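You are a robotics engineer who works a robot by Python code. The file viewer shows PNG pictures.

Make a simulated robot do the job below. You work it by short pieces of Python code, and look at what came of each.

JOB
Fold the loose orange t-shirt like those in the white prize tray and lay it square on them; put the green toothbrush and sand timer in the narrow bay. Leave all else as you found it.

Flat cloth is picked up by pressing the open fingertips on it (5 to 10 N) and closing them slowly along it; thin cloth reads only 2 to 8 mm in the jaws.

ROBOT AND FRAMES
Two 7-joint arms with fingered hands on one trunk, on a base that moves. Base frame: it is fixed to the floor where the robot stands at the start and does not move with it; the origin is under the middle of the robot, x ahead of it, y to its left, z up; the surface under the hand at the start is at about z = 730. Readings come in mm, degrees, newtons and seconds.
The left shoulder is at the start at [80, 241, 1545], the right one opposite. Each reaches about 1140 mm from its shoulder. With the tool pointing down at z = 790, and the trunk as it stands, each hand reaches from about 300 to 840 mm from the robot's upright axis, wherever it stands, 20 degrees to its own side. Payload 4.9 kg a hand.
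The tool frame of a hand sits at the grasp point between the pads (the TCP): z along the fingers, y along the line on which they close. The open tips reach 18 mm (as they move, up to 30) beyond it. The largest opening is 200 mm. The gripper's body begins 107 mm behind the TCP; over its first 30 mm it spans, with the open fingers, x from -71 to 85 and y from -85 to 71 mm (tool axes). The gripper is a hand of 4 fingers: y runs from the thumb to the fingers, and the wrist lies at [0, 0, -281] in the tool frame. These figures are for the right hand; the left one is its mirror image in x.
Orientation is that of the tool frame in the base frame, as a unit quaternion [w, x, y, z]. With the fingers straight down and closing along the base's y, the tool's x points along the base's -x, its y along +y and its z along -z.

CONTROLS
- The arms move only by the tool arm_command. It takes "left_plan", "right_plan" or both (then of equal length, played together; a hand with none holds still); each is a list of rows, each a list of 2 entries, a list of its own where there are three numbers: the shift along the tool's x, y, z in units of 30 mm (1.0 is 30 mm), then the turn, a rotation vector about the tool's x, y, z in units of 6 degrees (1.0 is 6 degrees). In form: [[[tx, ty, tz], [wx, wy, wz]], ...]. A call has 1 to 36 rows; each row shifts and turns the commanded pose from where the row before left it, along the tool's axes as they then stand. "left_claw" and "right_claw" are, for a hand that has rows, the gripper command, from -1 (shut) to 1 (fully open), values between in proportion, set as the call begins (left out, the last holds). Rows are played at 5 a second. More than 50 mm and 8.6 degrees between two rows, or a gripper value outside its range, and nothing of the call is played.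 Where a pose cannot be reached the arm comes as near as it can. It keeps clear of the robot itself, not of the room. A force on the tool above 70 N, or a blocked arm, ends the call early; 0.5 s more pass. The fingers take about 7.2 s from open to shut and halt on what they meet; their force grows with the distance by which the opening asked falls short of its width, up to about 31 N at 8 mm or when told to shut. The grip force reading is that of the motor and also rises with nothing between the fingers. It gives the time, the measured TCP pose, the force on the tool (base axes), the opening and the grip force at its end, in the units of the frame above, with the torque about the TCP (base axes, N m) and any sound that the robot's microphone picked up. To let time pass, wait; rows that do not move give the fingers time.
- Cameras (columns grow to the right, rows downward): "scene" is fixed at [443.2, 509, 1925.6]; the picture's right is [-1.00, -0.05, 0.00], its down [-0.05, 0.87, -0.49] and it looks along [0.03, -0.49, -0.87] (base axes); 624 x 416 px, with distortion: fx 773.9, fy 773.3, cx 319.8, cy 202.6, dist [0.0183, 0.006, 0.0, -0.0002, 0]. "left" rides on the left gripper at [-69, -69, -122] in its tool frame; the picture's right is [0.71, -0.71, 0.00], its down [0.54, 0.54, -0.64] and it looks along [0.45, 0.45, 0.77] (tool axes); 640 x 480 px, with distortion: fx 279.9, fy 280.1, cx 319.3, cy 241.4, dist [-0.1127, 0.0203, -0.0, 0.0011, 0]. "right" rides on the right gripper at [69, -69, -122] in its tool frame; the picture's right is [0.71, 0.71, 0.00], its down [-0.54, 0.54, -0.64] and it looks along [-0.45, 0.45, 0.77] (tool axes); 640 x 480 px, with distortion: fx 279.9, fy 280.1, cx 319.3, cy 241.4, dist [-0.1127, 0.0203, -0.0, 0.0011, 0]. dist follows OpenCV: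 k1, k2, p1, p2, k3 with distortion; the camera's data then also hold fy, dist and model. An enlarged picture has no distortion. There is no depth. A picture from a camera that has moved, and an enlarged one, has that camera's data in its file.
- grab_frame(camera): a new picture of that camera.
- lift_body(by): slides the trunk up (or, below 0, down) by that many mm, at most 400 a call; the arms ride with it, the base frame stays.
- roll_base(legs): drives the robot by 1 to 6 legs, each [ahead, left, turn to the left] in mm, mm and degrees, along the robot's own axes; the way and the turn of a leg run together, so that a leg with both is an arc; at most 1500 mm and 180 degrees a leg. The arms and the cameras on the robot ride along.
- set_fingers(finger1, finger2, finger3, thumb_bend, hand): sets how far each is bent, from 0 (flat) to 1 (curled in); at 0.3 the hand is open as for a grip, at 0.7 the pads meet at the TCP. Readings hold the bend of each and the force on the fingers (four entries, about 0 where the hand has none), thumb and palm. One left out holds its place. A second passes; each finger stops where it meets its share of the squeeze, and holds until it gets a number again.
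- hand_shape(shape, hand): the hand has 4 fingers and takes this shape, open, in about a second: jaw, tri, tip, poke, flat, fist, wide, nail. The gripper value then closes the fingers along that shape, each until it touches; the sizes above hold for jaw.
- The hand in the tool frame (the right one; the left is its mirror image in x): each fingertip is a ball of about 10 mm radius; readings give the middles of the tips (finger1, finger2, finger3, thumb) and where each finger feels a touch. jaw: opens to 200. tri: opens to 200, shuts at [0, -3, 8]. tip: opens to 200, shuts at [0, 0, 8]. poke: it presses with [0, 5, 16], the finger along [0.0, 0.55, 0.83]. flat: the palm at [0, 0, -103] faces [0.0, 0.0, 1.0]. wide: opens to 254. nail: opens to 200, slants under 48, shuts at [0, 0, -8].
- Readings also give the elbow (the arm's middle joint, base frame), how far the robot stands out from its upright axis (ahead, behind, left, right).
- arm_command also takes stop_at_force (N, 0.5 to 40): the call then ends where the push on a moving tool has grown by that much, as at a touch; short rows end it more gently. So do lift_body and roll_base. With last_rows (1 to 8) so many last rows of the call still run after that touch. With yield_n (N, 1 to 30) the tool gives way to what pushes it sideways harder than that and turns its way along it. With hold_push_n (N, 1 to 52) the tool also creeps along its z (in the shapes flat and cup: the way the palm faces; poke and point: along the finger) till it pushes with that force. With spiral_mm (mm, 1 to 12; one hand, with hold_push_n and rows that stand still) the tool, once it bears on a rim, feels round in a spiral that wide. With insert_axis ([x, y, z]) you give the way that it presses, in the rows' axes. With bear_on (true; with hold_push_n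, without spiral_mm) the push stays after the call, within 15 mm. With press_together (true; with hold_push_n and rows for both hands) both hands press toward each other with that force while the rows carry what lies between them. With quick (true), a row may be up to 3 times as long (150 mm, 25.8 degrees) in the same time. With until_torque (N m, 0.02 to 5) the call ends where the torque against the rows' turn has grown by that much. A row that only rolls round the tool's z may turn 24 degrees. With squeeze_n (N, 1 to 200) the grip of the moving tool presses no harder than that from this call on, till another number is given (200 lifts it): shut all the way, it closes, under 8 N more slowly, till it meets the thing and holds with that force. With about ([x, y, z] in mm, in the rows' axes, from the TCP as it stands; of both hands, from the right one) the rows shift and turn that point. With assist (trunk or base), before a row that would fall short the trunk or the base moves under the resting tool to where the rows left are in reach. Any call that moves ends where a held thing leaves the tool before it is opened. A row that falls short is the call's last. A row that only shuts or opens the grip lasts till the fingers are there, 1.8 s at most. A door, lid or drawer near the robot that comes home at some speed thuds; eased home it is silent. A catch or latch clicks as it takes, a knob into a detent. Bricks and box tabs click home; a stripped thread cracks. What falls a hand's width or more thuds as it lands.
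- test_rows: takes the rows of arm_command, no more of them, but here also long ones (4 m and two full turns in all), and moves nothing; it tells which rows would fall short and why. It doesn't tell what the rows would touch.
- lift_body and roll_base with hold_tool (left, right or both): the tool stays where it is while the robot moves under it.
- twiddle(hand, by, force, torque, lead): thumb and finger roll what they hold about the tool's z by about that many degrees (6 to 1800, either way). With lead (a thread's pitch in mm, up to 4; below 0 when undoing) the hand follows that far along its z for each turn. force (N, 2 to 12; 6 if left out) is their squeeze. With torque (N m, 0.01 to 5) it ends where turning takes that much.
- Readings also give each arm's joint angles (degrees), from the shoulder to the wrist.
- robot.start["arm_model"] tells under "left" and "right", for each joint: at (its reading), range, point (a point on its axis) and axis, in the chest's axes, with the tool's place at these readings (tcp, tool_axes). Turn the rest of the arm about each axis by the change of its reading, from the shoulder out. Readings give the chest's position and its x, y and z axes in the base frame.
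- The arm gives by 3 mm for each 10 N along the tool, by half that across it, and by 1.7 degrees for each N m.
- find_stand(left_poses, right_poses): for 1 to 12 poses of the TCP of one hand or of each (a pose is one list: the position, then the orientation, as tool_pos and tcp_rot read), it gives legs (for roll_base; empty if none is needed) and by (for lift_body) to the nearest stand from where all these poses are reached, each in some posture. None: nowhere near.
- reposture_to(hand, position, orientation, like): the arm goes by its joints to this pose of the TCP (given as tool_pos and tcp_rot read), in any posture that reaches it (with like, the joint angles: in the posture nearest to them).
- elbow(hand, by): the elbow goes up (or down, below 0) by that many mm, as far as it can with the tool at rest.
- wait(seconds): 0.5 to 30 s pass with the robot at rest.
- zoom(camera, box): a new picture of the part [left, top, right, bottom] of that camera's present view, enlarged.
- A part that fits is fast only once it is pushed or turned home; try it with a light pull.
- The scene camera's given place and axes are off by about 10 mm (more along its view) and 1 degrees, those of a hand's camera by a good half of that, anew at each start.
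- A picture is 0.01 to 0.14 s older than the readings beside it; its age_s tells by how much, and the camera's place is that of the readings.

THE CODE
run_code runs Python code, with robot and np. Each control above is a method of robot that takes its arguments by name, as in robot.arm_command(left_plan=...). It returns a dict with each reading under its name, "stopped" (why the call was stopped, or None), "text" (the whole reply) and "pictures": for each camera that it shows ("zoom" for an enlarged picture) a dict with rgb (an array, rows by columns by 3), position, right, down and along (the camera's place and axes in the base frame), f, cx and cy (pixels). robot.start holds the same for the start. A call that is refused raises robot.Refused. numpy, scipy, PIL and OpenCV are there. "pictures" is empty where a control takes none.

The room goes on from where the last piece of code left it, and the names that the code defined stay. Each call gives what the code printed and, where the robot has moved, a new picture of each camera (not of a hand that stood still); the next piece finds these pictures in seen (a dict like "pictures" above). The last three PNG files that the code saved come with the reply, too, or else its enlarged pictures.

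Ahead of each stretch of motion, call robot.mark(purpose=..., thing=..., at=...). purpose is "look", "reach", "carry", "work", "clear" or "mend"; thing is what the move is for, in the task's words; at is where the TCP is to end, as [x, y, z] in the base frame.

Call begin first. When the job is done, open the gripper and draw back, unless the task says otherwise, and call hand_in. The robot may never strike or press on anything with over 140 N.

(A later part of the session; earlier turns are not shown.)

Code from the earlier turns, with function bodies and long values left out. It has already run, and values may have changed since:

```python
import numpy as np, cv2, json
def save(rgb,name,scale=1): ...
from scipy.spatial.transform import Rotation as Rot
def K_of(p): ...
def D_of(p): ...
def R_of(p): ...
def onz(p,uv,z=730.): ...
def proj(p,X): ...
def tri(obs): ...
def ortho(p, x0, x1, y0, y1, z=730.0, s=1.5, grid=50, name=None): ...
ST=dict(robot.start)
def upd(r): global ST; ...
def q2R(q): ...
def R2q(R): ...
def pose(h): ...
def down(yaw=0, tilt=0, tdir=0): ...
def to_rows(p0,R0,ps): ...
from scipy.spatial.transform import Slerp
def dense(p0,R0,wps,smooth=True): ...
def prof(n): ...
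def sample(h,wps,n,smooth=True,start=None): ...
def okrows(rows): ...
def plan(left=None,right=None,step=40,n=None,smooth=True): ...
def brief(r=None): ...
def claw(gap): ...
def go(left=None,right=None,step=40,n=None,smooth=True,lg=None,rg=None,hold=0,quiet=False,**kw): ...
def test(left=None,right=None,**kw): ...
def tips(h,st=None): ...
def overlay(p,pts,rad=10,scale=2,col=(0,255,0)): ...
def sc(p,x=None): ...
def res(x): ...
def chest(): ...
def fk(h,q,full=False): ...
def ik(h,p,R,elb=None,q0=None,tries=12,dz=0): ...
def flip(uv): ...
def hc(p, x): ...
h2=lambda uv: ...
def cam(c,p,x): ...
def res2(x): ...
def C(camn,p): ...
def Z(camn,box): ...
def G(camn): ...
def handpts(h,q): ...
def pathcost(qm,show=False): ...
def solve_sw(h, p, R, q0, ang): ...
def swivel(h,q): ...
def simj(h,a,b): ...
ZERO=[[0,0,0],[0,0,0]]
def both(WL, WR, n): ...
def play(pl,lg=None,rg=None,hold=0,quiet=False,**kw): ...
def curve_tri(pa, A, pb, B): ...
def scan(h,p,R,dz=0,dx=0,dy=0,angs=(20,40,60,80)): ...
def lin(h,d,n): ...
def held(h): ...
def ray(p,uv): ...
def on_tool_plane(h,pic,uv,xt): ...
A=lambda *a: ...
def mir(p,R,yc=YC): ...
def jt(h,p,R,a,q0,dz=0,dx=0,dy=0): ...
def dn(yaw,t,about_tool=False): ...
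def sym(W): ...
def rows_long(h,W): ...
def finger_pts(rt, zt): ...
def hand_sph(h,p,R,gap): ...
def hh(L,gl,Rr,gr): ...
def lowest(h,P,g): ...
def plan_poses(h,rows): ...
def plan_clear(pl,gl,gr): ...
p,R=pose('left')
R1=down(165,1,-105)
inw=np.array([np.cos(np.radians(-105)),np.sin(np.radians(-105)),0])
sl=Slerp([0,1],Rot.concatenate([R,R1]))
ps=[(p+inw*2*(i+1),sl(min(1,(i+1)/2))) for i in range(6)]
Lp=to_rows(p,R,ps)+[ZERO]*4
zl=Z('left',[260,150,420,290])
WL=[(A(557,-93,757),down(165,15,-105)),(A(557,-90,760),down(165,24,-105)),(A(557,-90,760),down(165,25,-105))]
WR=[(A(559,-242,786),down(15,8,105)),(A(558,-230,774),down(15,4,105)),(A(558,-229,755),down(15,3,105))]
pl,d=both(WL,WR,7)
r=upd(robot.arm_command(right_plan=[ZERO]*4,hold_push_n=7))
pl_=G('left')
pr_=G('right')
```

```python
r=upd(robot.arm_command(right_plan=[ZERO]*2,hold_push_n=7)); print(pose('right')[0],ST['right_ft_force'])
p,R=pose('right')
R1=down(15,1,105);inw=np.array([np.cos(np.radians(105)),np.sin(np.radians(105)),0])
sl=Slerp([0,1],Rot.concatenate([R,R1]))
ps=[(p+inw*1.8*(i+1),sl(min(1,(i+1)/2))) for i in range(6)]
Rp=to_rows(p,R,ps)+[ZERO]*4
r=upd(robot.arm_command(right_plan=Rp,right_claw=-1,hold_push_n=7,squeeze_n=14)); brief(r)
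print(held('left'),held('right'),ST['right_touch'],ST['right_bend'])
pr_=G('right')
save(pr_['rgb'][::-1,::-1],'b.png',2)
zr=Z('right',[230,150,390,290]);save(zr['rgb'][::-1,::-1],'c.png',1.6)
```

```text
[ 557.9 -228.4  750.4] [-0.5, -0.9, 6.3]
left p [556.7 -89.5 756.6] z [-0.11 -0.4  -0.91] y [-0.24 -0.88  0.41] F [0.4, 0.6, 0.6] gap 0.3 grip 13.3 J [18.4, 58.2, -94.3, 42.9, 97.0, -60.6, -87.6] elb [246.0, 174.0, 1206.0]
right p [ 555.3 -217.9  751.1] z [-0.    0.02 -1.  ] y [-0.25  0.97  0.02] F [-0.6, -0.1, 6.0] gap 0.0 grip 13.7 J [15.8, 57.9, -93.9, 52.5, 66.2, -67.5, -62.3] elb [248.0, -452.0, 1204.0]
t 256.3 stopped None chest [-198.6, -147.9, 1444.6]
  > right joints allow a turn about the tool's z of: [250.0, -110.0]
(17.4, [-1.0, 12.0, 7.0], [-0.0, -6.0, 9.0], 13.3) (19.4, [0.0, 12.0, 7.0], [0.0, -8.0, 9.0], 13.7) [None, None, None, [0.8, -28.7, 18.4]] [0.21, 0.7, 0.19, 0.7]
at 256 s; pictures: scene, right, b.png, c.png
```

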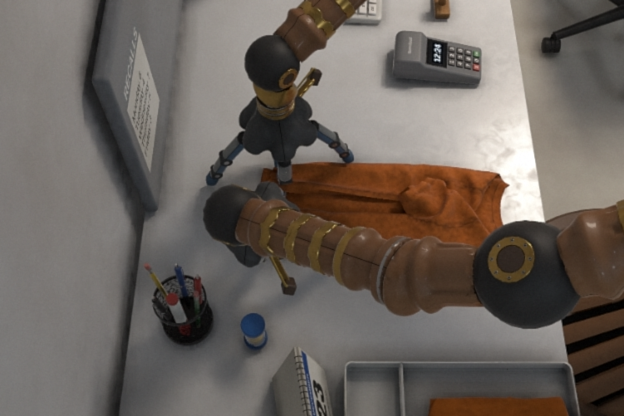

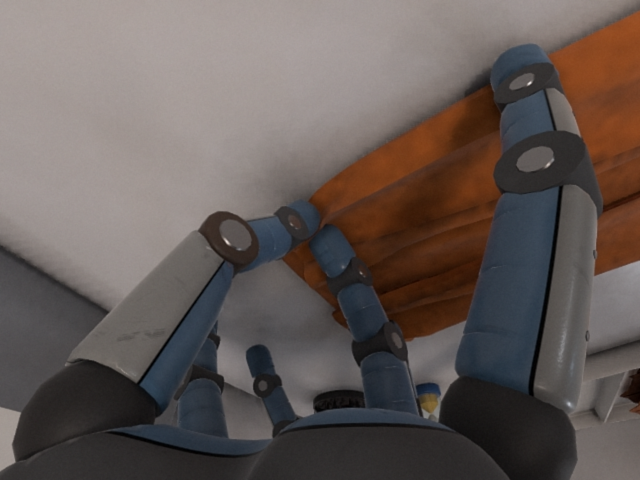

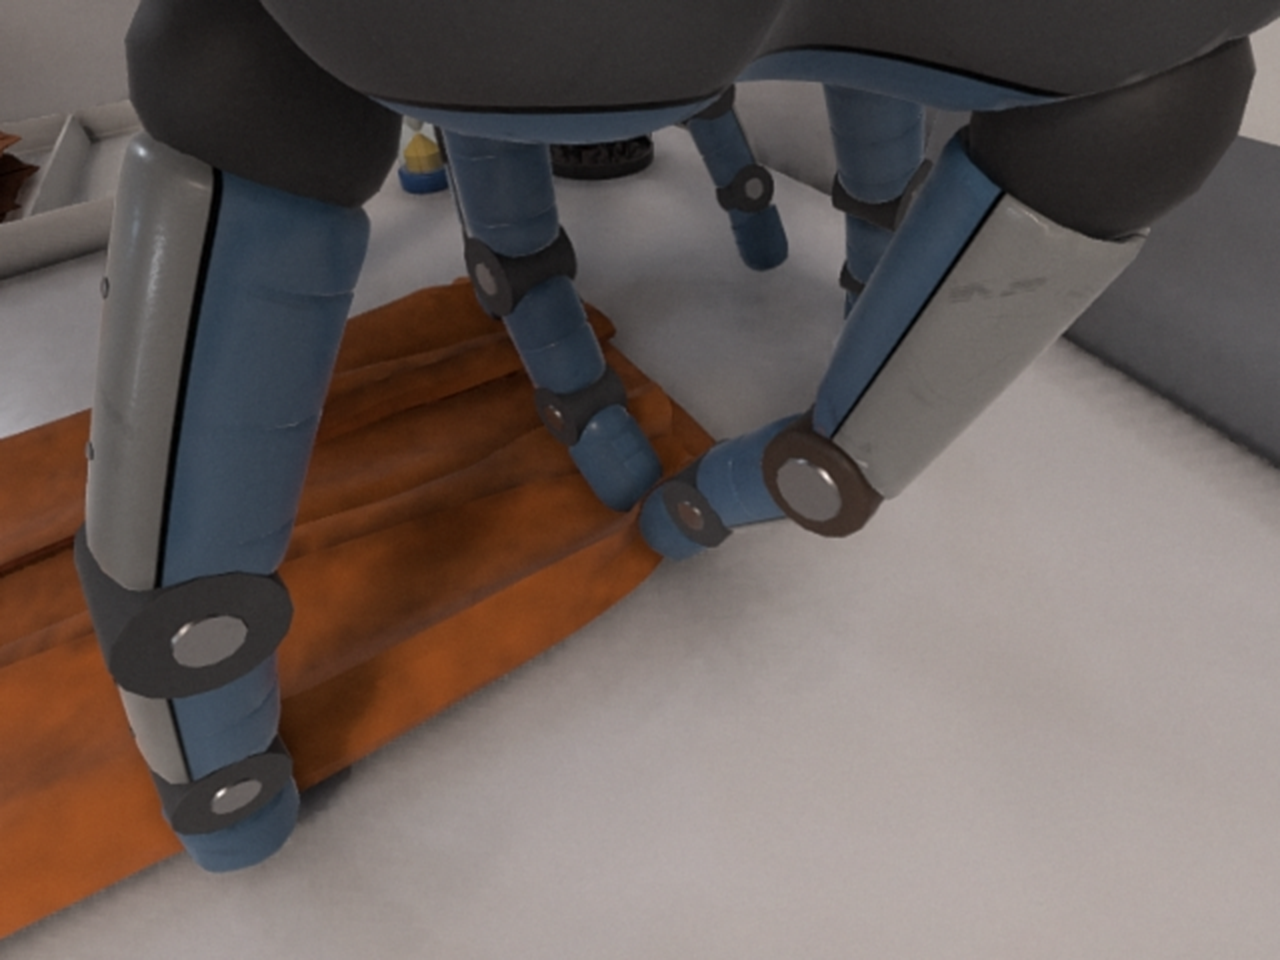

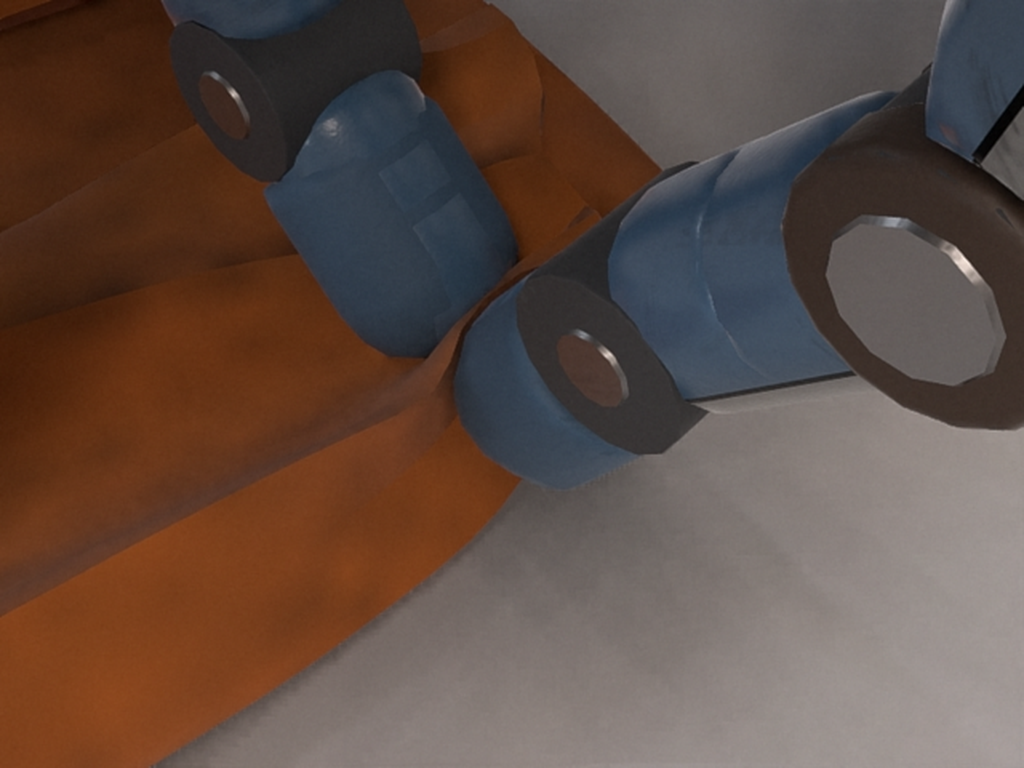

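```python
robot.mark(purpose='work',thing='hem half of the orange t-shirt',at=[205,-156,790])
WL=[(A(554,-88,778),down(165,22,-105)),(A(540,-85,812),down(164,18,-106))]
WR=[(A(553,-221,774),down(15,9,105)),(A(540,-227,812),down(16,18,106))]
pl,d=both(WL,WR,7)
print(plan_clear(pl,0,0));print(robot.test_rows(**pl)['text'].split('\n')[0])
r=play(pl)
print(held('left'),held('right'))
pl_=G('left');pr_=G('right')
save(pl_['rgb'][::-1,::-1],'b.png',2);save(pr_['rgb'][::-1,::-1],'c.png',2)
```

```text
[(23, 'f2', 'f2'), (25, 'f2', 'f2'), (30, 'f2', 'f2'), (34, 'f2', 'f2'), (38, 'f2', 'f2'), (42, 'f2', 'f2'), (44, 'f2', 'f2')]
every row is in reach
left p [539.2 -85.7 812.6] z [-0.08 -0.31 -0.95] y [-0.26 -0.91  0.32] F [0.0, 0.4, 0.3] gap 0.3 grip 14.5 J [25.7, 64.5, -101.8, 62.4, 90.1, -61.1, -71.1] elb [252.0, 230.0, 1245.0]
right p [ 539.5 -227.4  809.6] z [-0.08  0.29 -0.95] y [-0.26  0.92  0.31] F [-0.4, -1.1, -1.3] gap 0.0 grip 13.8 J [27.9, 56.1, -87.8, 62.8, 75.6, -70.5, -73.0] elb [222.0, -527.0, 1196.0]
t 258.3 stopped None chest [-198.1, -148.2, 1444.6]
  > left joints allow a turn about the tool's z of: [100.0, -240.0]
  > right joints allow a turn about the tool's z of: [250.0, -90.0]
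(17.4, [-1.0, 12.0, 7.0], [-0.0, -6.0, 9.0], 14.5) (19.4, [0.0, 12.0, 7.0], [0.0, -8.0, 9.0], 13.8)
at 259 s; pictures: scene, right, left, b.png, c.png
```

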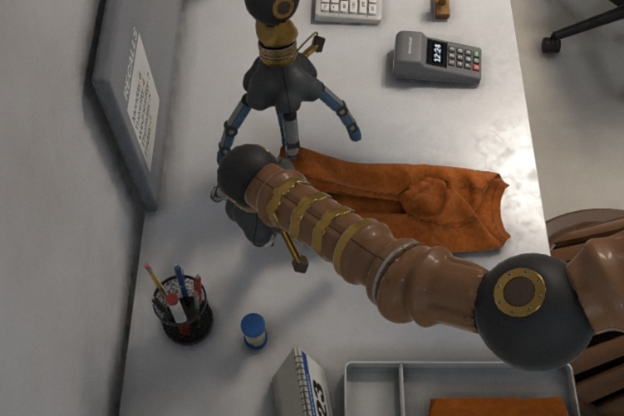

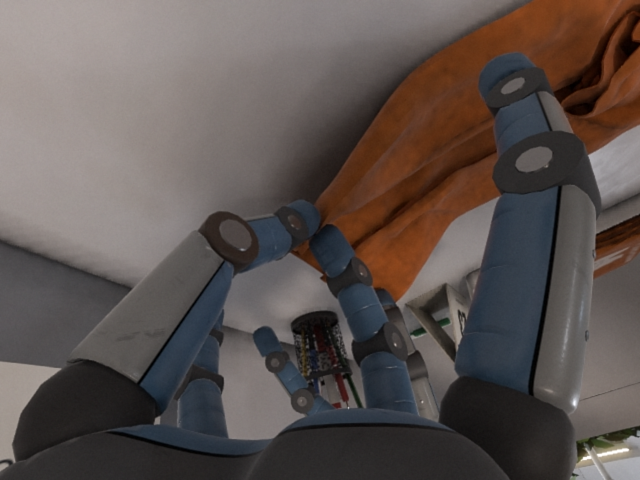

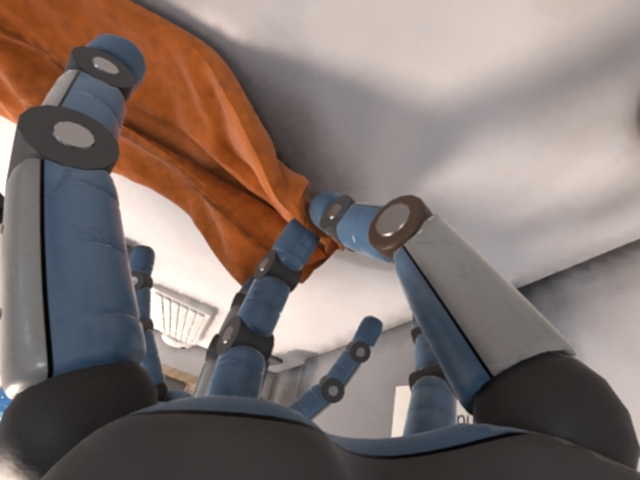

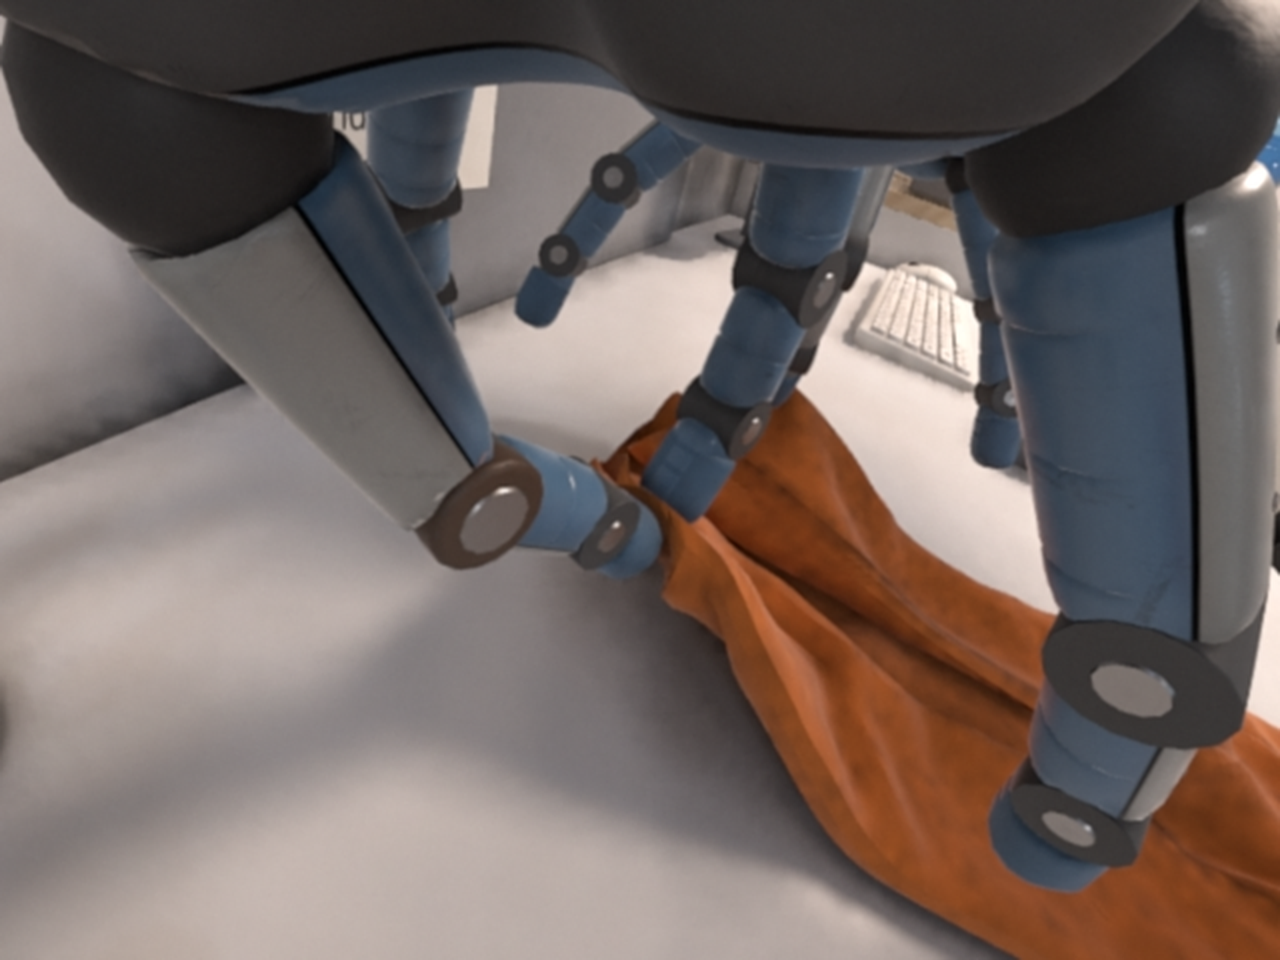

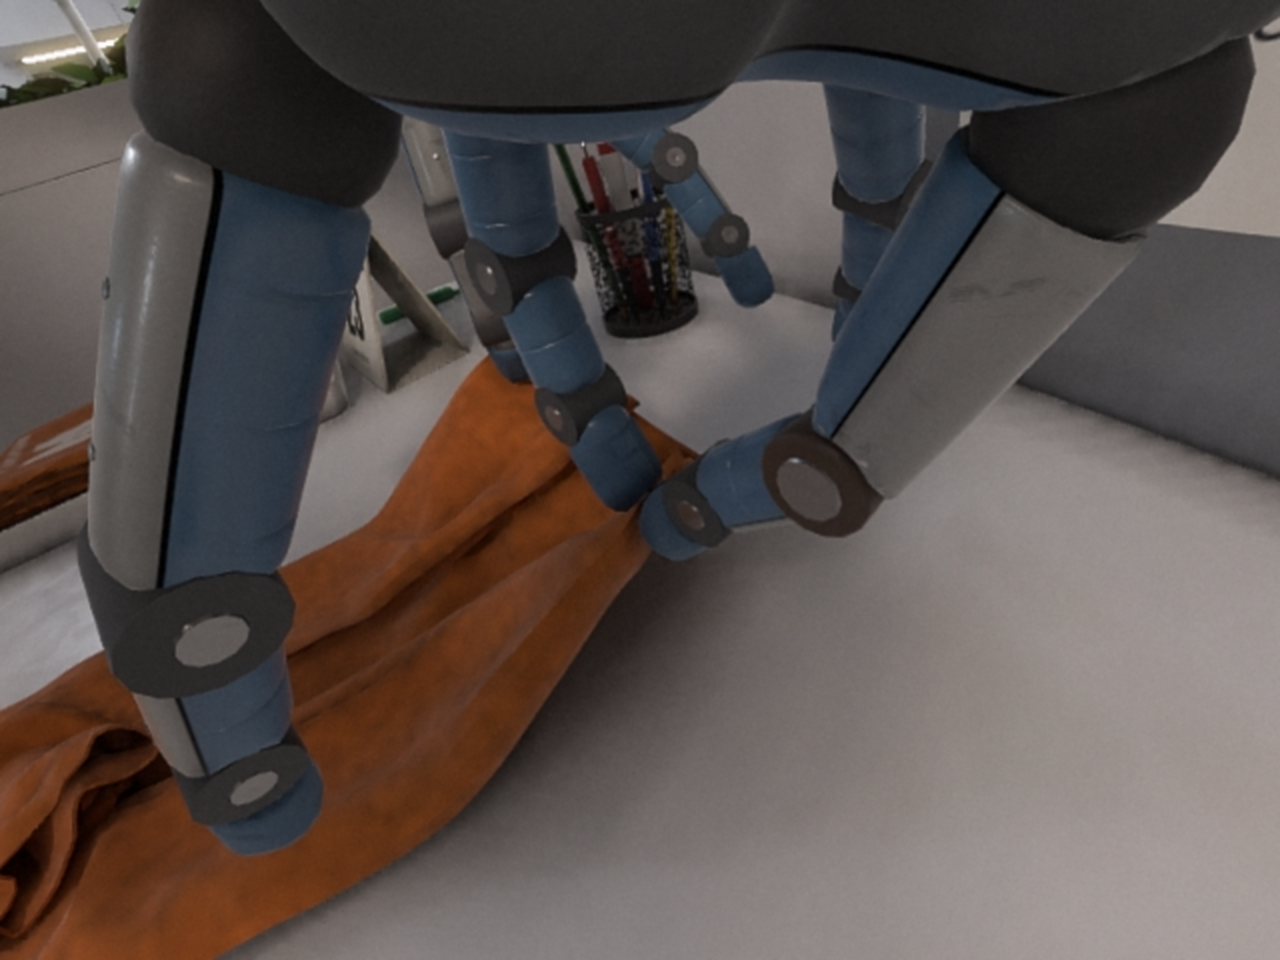

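```python
YC=-156.
WR=[(A(505,-228,862),down(18,18,106)),(A(445,-228,903),down(20,18,104)),(A(372,-228,917),down(20,18,100)),(A(300,-228,901),down(20,18,95)),(A(246,-228,855),down(20,18,90)),(A(222,-228,812),down(20,18,90))]
WL=sym(WR)
pl,d=both(WL,WR,20)
print(min(plan_clear(pl,0,0)));print(robot.test_rows(**pl)['text'])
r=play(pl)
print(held('left'),held('right'))
pl_=G('left');pr_=G('right')
save(pl_['rgb'][::-1,::-1],'b.png',2);save(pr_['rgb'][::-1,::-1],'c.png',2)
zs=Z('scene',[300,120,540,290]);ortho(zs,100,480,-300,0,z=740,s=2.4,name='a.png')
```

```text
(42, 's+', 's-')
every row is in reach
left fingertips at the last pose, as now bent (base frame): [[114.0, -48.0, 793.0], [218.0, -97.0, 808.0], [331.0, -123.0, 817.0], [225.0, -80.0, 800.0]]
right fingertips at the last pose, as now bent (base frame): [[113.0, -264.0, 794.0], [218.0, -216.0, 809.0], [330.0, -189.0, 819.0], [225.0, -233.0, 801.0]]
left p [222.7 -83.4 811.1] z [-0.   -0.3  -0.95] y [-0.34 -0.89  0.29] F [0.5, 0.8, 0.6] gap 0.3 grip 13.8 J [52.6, 63.6, -128.8, 118.6, 49.6, -56.2, -29.5] elb [135.0, 383.0, 1222.0]
right p [ 221.1 -228.5  812.9] z [-0.01  0.31 -0.95] y [-0.34  0.89  0.29] F [-0.4, -0.7, 2.1] gap 0.0 grip 13.7 J [67.3, 50.5, -124.5, 119.3, 47.4, -69.6, -45.1] elb [33.0, -681.0, 1142.0]
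t 263.6 stopped None chest [-201.4, -148.3, 1444.4]
  > left joints allow a turn about the tool's z of: [180.0, -240.0]
  > right joints allow a turn about the tool's z of: [240.0, -180.0]
(17.4, [-1.0, 12.0, 7.0], [-0.0, -6.0, 9.0], 13.8) (19.4, [0.0, 12.0, 7.0], [0.0, -8.0, 9.0], 13.7)
at 264 s; pictures: scene, right, left, b.png, c.png, a.png
```

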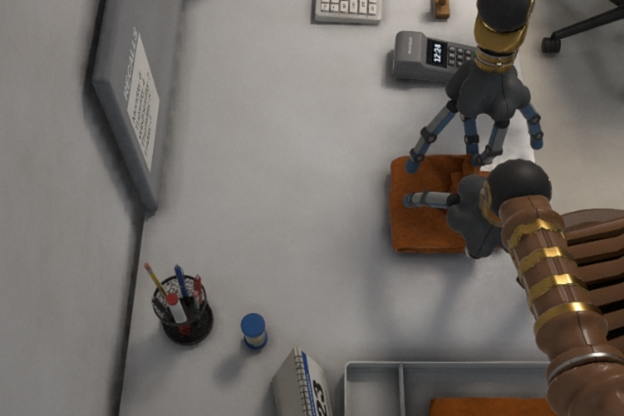

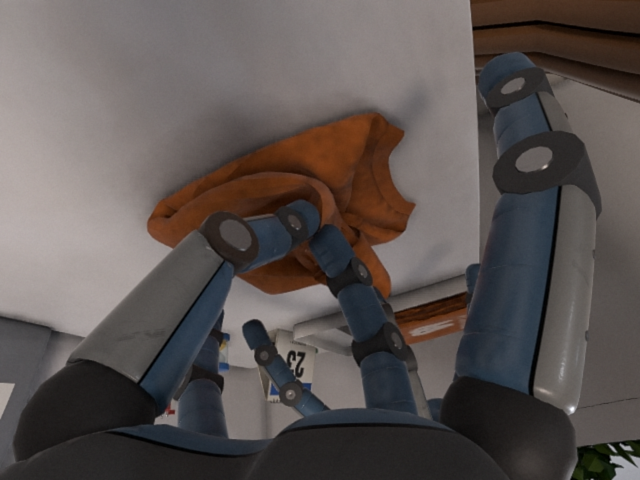

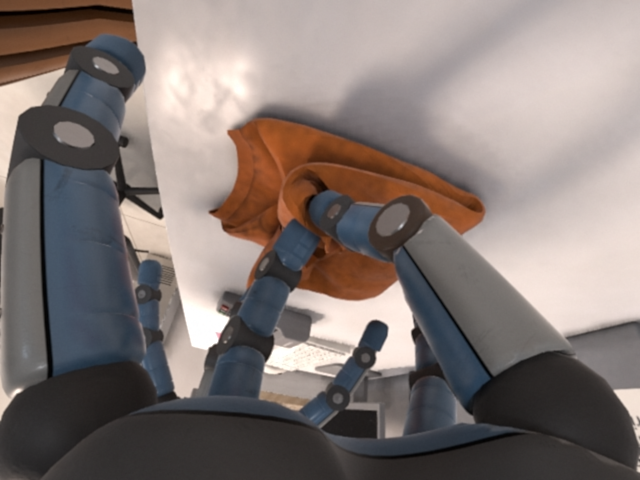

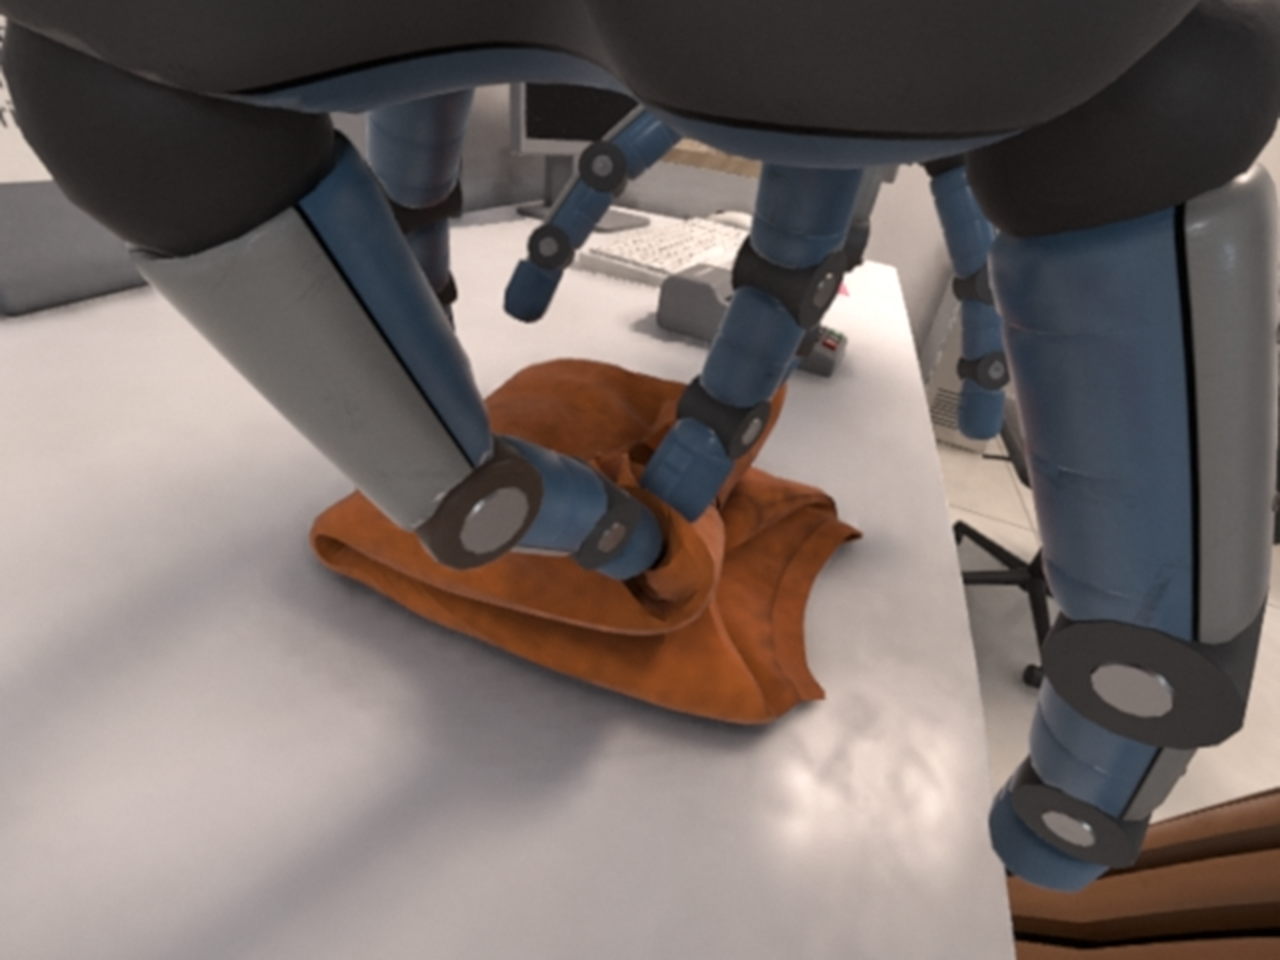

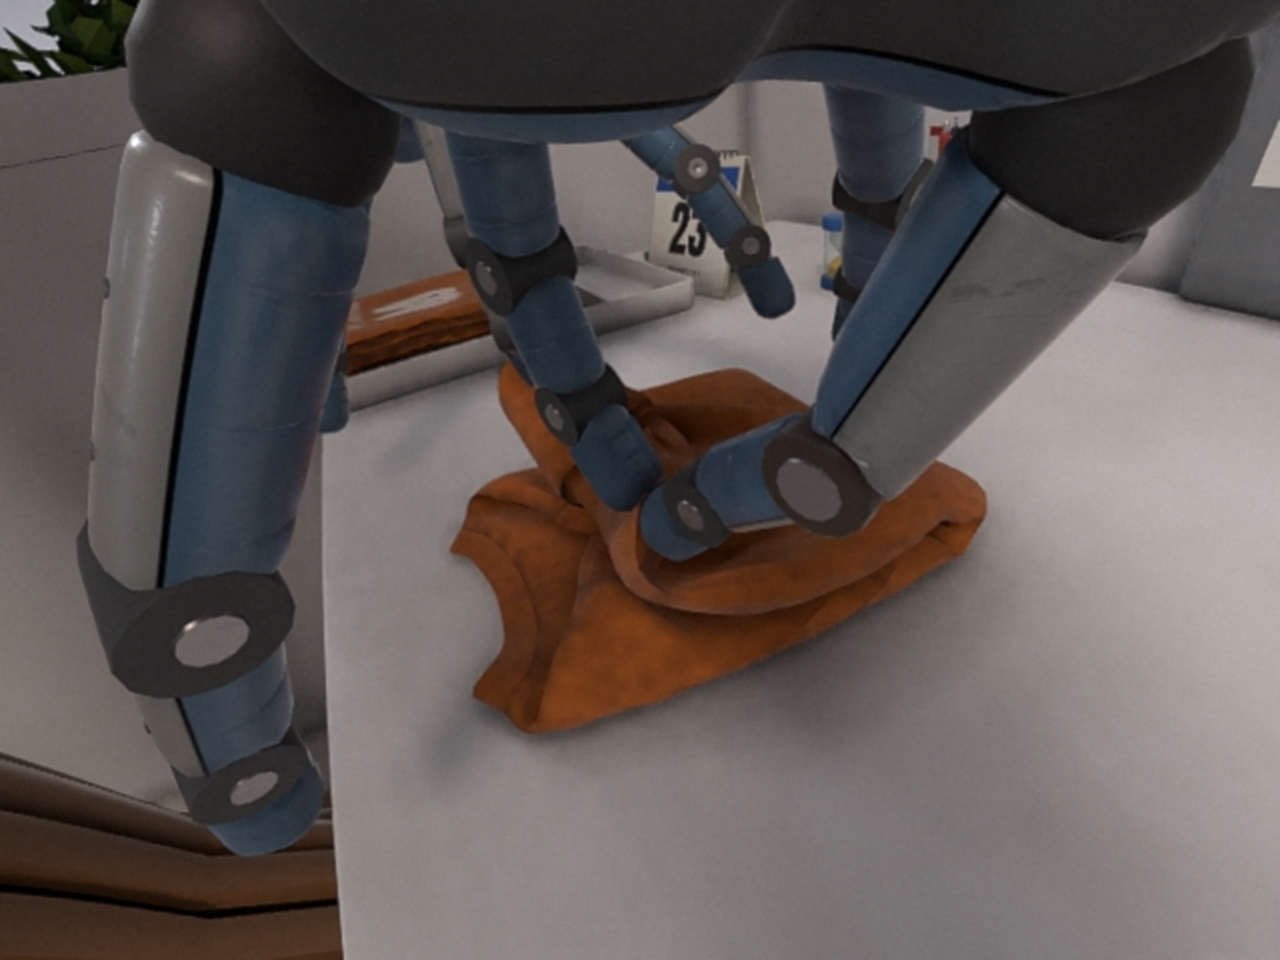

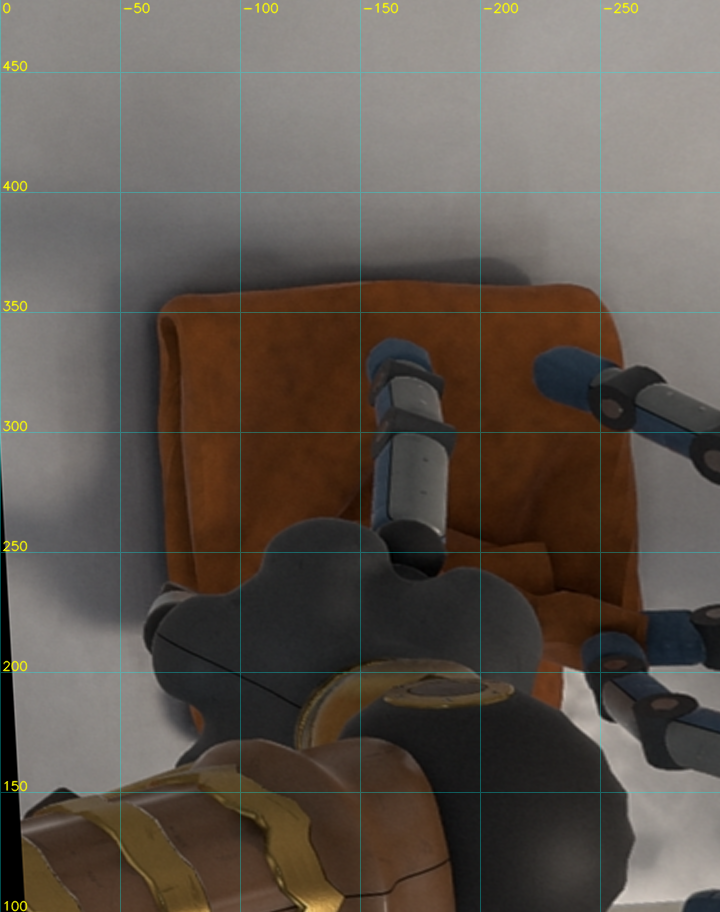

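```python
print(tri([(pl_,flip((824,697))),(pr_,flip((450,550)))]))
print(tri([(pl_,flip((861,536))),(pr_,flip((473,692)))]))
print(onz(pl_,flip((824,697)),734),onz(pr_,flip((473,692)),734))
print('fold L',onz(pl_,flip((310,540)),745),'fold R',onz(pr_,flip((986,505)),748),onz(pr_,flip((962,555)),734))
for pit in(0,15,20,25):
    R=Rot.from_euler('y',-pit,degrees=True)*down(20,18,90)
    print(pit,R.apply([0,0,1]).round(2),lowest('right',(A(208,-228,815),R),0),lowest('right',(A(195,-228,820),R),34))
```

```text
(array([ 152.87743824, -112.61012427,  732.84313815]), [0.03242078807216661, 0.03242078807211342])
(array([ 150.52418126, -209.6070479 ,  740.33142158]), [0.042550009745828114, 0.04255000974580902])
[[ 153.08855334 -111.62174173  734.        ]] [[ 149.5268062  -204.01828344  734.        ]]
fold L [[354.18279595 -71.63403139 745.        ]] fold R [[ 364.5590522  -235.11160757  748.        ]] [[ 346.34953376 -241.61967715  734.        ]]
0 [ 0.    0.31 -0.95] {'f2': 800, 'palm': 901, 'th': 794, 's+': 787, 's-': 812, 'wrist': 903, 'cam': 885} {'f2': 810, 'palm': 906, 'th': 794, 's+': 807, 's-': 838, 'wrist': 908, 'cam': 890}
15 [ 0.25  0.31 -0.92] {'f2': 799, 'palm': 895, 'th': 795, 's+': 759, 's-': 840, 'wrist': 899, 'cam': 871} {'f2': 807, 'palm': 900, 'th': 797, 's+': 772, 's-': 872, 'wrist': 904, 'cam': 876}
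20 [ 0.33  0.31 -0.89] {'f2': 799, 'palm': 888, 'th': 796, 's+': 751, 's-': 848, 'wrist': 895, 'cam': 865} {'f2': 807, 'palm': 893, 'th': 798, 's+': 760, 's-': 883, 'wrist': 900, 'cam': 870}
25 [ 0.4   0.31 -0.86] {'f2': 799, 'palm': 880, 'th': 796, 's+': 743, 's-': 857, 'wrist': 891, 'cam': 859} {'f2': 806, 'palm': 885, 'th': 799, 's+': 749, 's-': 893, 'wrist': 896, 'cam': 864}
at 264 s; pictures: none, as the robot has not moved
```

```python
Rq=Rot.from_euler('y',-25,degrees=True)*down(20,18,90)
WR=[(A(212,-228,816),Rq)]
pl,d=both(sym(WR),WR,5)
print(min(plan_clear(pl,0,0)),robot.test_rows(**pl)['text'].split('\n')[0])
r=play(pl,quiet=True)
robot.mark(purpose='clear',thing='hem of the orange t-shirt',at=[188,-156,822])
WR=[(A(188,-234,822),Rq)]
pl,d=both(sym(WR),WR,5)
print(min(plan_clear(pl,34,34)),robot.test_rows(**pl)['text'].split('\n')[0])
r=play(pl,lg=36,rg=36,hold=1)
print(held('left'),held('right'))
pl_=G('left');pr_=G('right')
save(pl_['rgb'][::-1,::-1],'b.png',2);save(pr_['rgb'][::-1,::-1],'c.png',2)
zs=Z('scene',[300,120,540,290]);ortho(zs,100,480,-300,0,z=745,s=2.4,name='a.png')
```

```text
(45, 's+', 's-') every row is in reach
(31, 'f2', 'f2') every row is in reach
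left p [188.3 -78.1 821.8] z [ 0.41 -0.31 -0.86] y [-0.44 -0.89  0.12] F [0.8, 0.6, 0.9] gap 37.1 grip 0.0 J [65.9, 56.8, -145.7, 130.2, 2.0, -62.1, -17.1] elb [40.0, 408.0, 1172.0]
right p [ 188.7 -234.8  821.8] z [ 0.4   0.31 -0.86] y [-0.43  0.89  0.12] F [0.6, -0.6, 0.4] gap 35.8 grip 0.1 J [77.7, 53.2, -146.7, 130.7, 4.2, -60.9, -29.5] elb [-32.0, -714.0, 1150.0]
t 268.0 stopped None chest [-202.9, -148.4, 1445.3]
  > left joints allow a turn about the tool's z of: [170.0, -210.0]
  > right joints allow a turn about the tool's z of: [200.0, -160.0]
(56.0, [0.0, 28.0, 9.0], [-0.0, -28.0, 8.0], 0.0) (55.5, [-0.0, 28.0, 8.0], [0.0, -27.0, 8.0], 0.1)
at 268 s; pictures: scene, right, left, b.png, c.png, a.png
```

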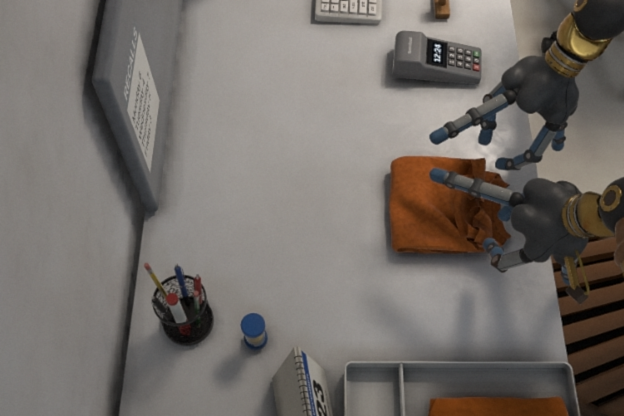

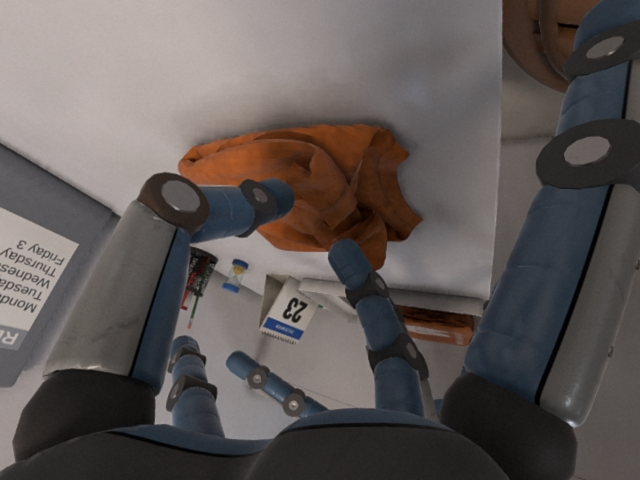

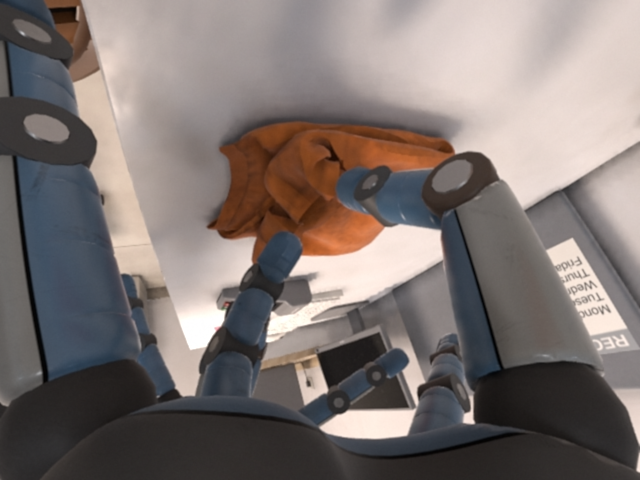

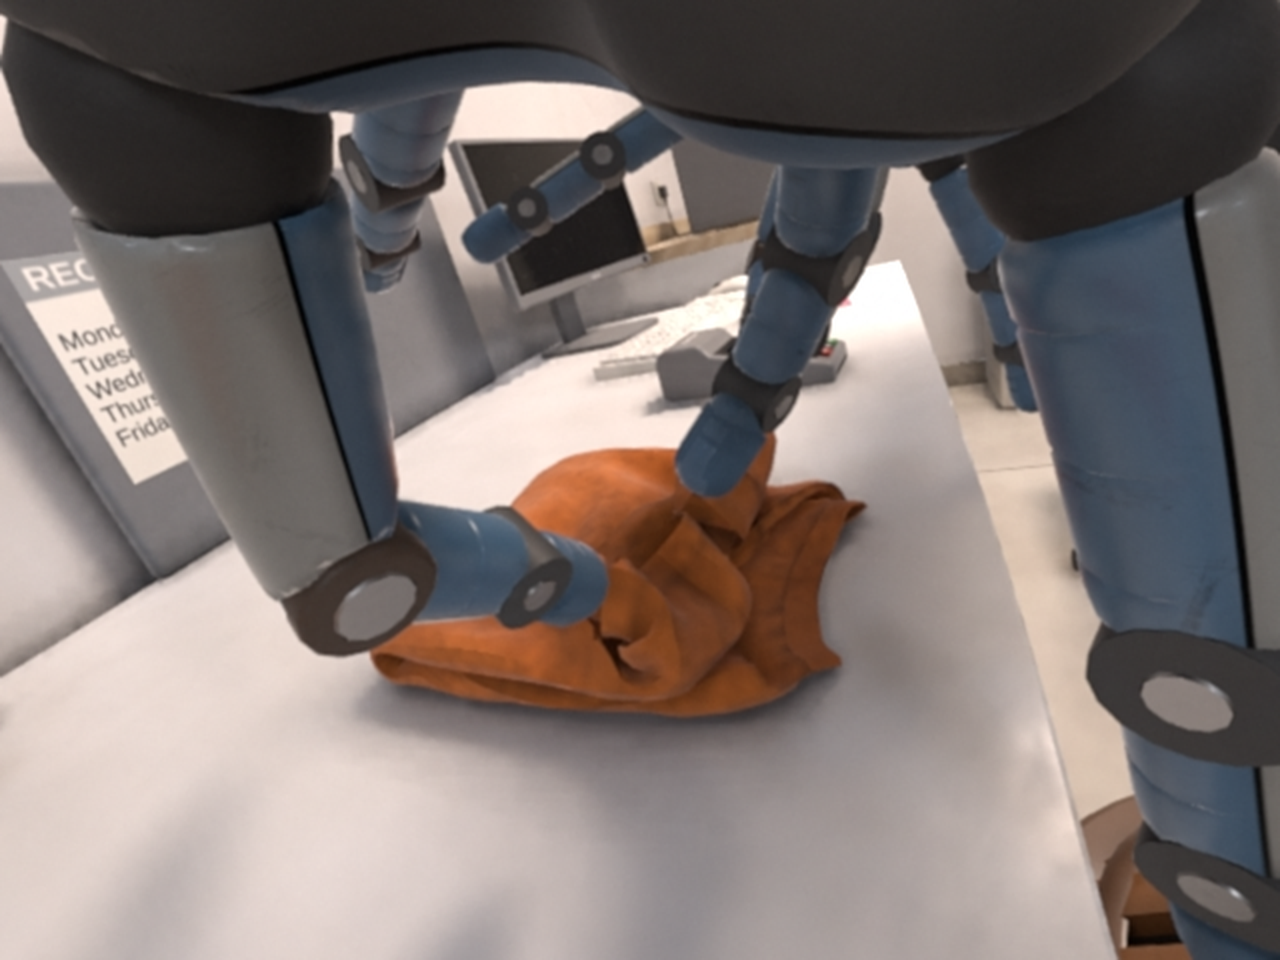

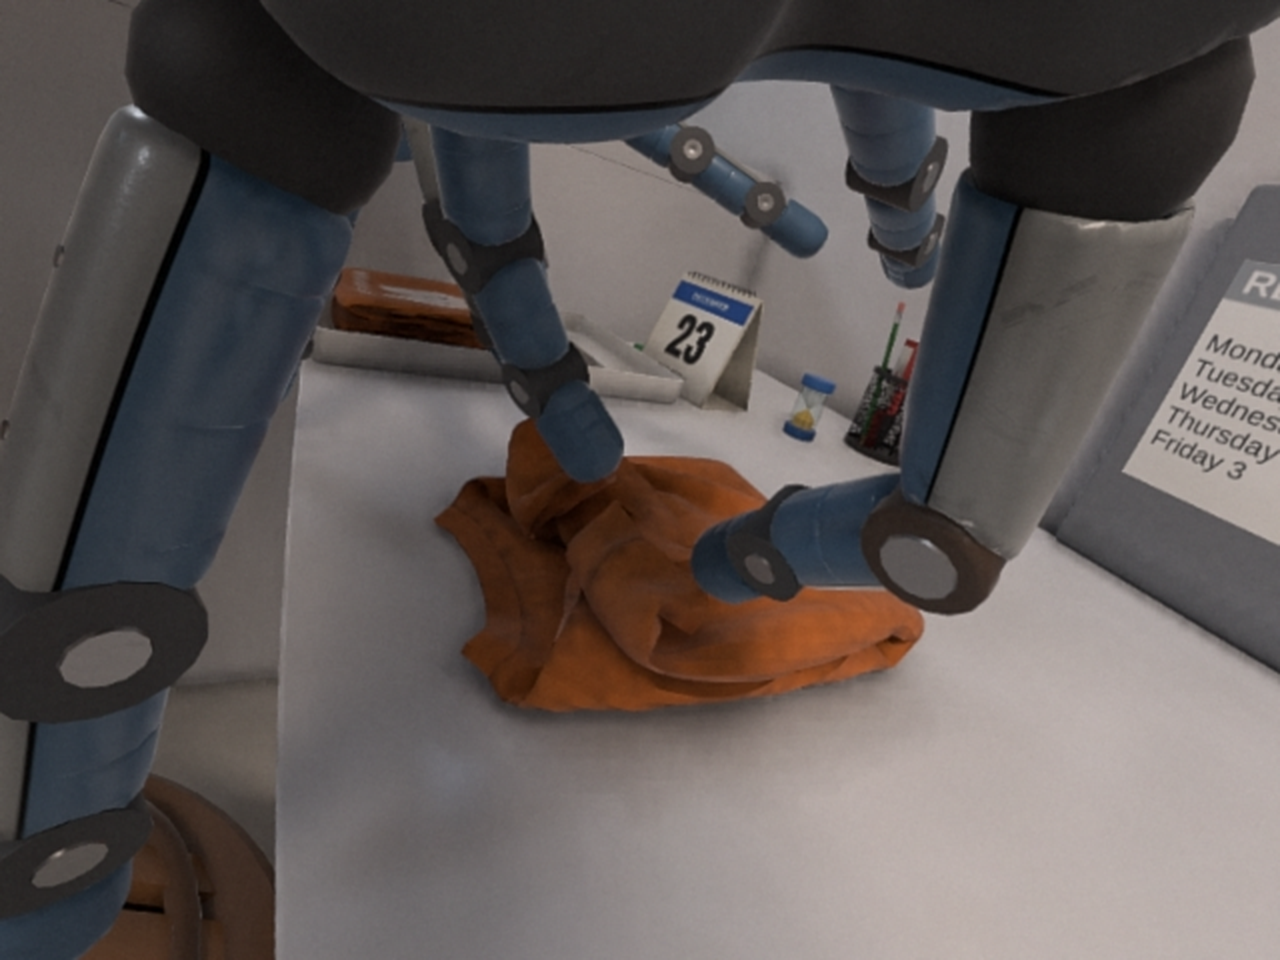

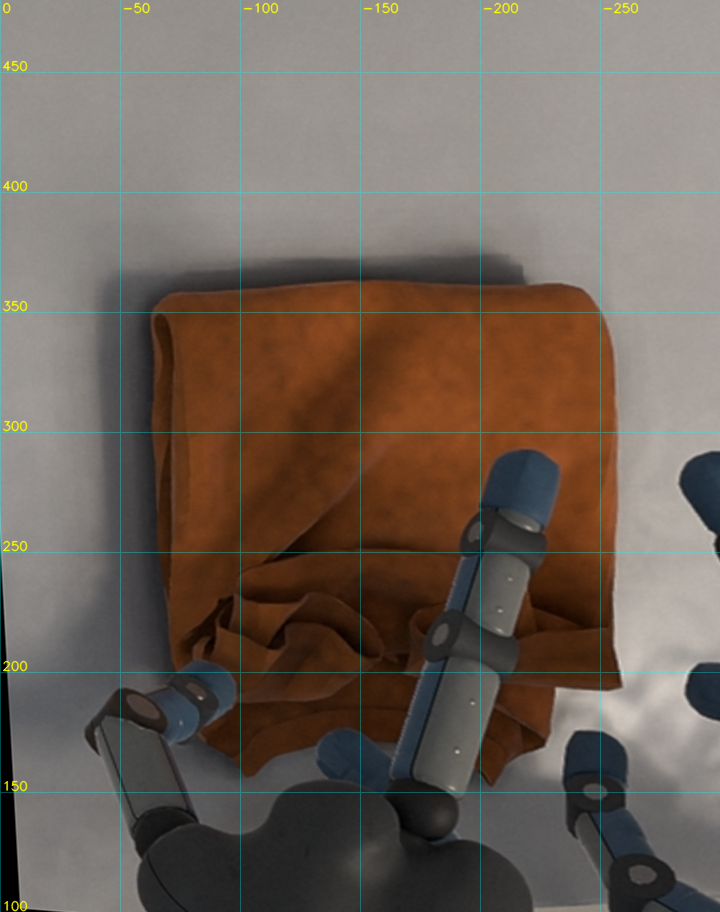

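```python
zs=Z('scene',[370,140,450,265]); save(zs['rgb'],'a.png',1.5); print(zs['rgb'].shape)
YC=-155.
def Rb(psi,t,tb=0):
    # right hand, camera on the inner side; t: lean about the tool x, tb: lean about the base x
    return Rot.from_euler('x',tb,degrees=True)*down(-180+psi,t,90+psi)
print(Rb(38,0,30).apply([0,0,1]).round(2))
Rr=(A(350,-230,752),Rb(38,4))
for psi in(38,25,10,0):
    for t,tb in((30,0),(40,0),(0,30),(0,40),(20,20)):
        L=mir(A(341,-224,762),Rb(psi,t,tb),YC)
        print(psi,t,tb,hh(L,0,Rr,30),hh(L,0,(A(344,-222,752),Rb(38,2)),0),min(lowest('left',L,0).items(),key=lambda x:x[1]))
```

```text
(414, 624, 3)
[ 0.    0.5  -0.87]
38 30 0 (-3, 's-', 's+') (-21, 's-', 's+') ('f2', 740)
38 40 0 (-3, 's-', 's+') (-21, 's-', 's+') ('f2', 739)
38 0 30 (-1, 's-', 's+') (-15, 's-', 's+') ('s+', 711)
38 0 40 (-1, 's-', 's+') (-8, 's-', 's+') ('s+', 701)
38 20 20 (-2, 's-', 's+') (-20, 's-', 's+') ('s+', 723)
25 30 0 (-1, 's-', 's+') (-4, 's-', 's+') ('f2', 740)
25 40 0 (0, 's-', 's+') (-5, 's-', 's+') ('f2', 739)
25 0 30 (0, 's-', 's+') (3, 's-', 's+') ('s+', 722)
25 0 40 (3, 's-', 's+') (9, 's-', 's+') ('s+', 716)
25 20 20 (-1, 's-', 's+') (-2, 's-', 's+') ('s+', 731)
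10 30 0 (15, 's-', 's+') (9, 'th', 'cam') ('f2', 740)
10 40 0 (14, 's-', 's+') (21, 'th', 'cam') ('f2', 739)
10 0 30 (16, 's-', 's+') (14, 'th', 'cam') ('s+', 737)
10 0 40 (17, 's-', 's+') (25, 'th', 'cam') ('s+', 734)
10 20 20 (14, 's-', 's+') (23, 'th', 'cam') ('f2', 739)
0 30 0 (22, 'th', 'cam') (8, 'th', 'cam') ('f2', 740)
0 40 0 (32, 's-', 's+') (21, 'th', 'cam') ('f2', 739)
0 0 30 (22, 'th', 'cam') (8, 'th', 'cam') ('f2', 740)
0 0 40 (32, 's-', 's+') (21, 'th', 'cam') ('f2', 739)
0 20 20 (32, 's-', 's+') (21, 'th', 'cam') ('f2', 739)
at 268 s; pictures: a.png
```

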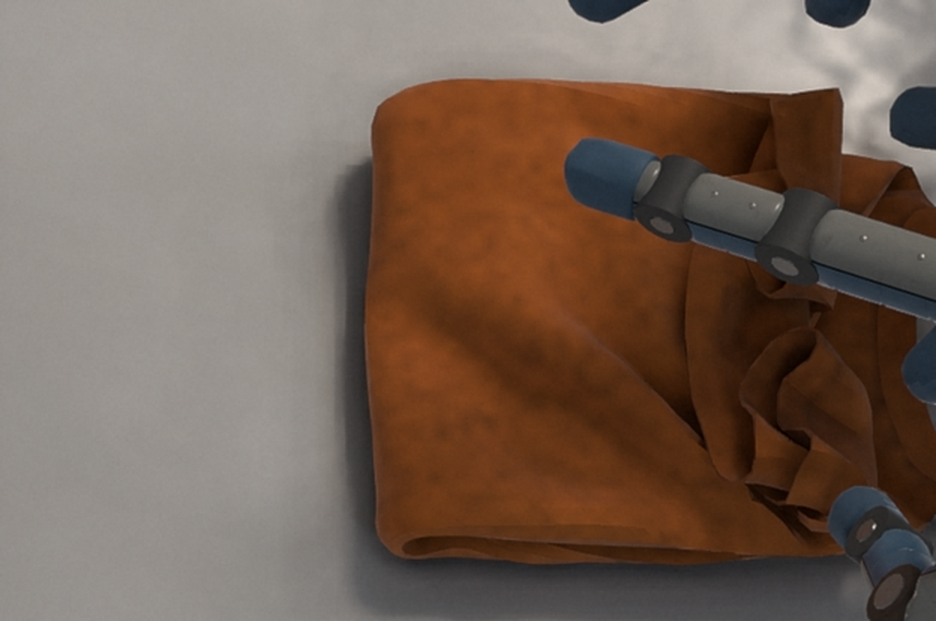

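```python
WR=[(A(215,-262,858),down(-10,35,78)),(A(260,-275,878),down(-55,45,90)),(A(300,-278,878),down(-100,45,90)),(A(332,-280,858),down(-133,36,100)),(A(348,-286,828),Rb(25,24,4))]
WL=sym(WR)
WL[3]=mir(A(332,-262,852),down(-135,27,105),YC); WL[4]=mir(A(346,-232,800),Rb(33,6),YC)
pl,d=both(WL,WR,24)
print(len(pl['left_plan']),[c[0] for c in plan_clear(pl,32,32)])
print(robot.test_rows(**pl)['text'])
for h in('left','right'):
    PP=plan_poses(h,pl[h+'_plan']);print([min(lowest(h,P,32).values()) for P in PP])
    S=np.concatenate([hand_sph(h,*P,32)[0] for P in PP]);m=S[:,2]-S[:,3]<900;print(h,S[m,1].min().round(),S[m,1].max().round())
```

```text
27 [49, 60, 76, 94, 112, 131, 145, 126, 109, 94, 82, 72, 61, 49, 41, 38, 38, 40, 35, 32, 32, 36, 44, 47, 52, 58, 60]
every row is in reach
left fingertips at the last pose, as now bent (base frame): [[467.0, -154.0, 810.0], [360.0, -54.0, 789.0], [224.0, 3.0, 813.0], [330.0, -101.0, 795.0]]
right fingertips at the last pose, as now bent (base frame): [[482.0, -230.0, 845.0], [357.0, -305.0, 808.0], [218.0, -353.0, 835.0], [336.0, -261.0, 834.0]]
[756, 769, 788, 807, 821, 825, 829, 833, 832, 821, 809, 798, 788, 781, 777, 774, 774, 777, 786, 795, 804, 812, 820, 814, 799, 785, 779]
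left -156.0 98.0
[757, 770, 788, 807, 821, 825, 829, 833, 832, 821, 809, 798, 788, 781, 777, 774, 774, 776, 782, 788, 794, 800, 807, 815, 811, 802, 798]
right -408.0 -195.0
at 268 s; pictures: scene
```

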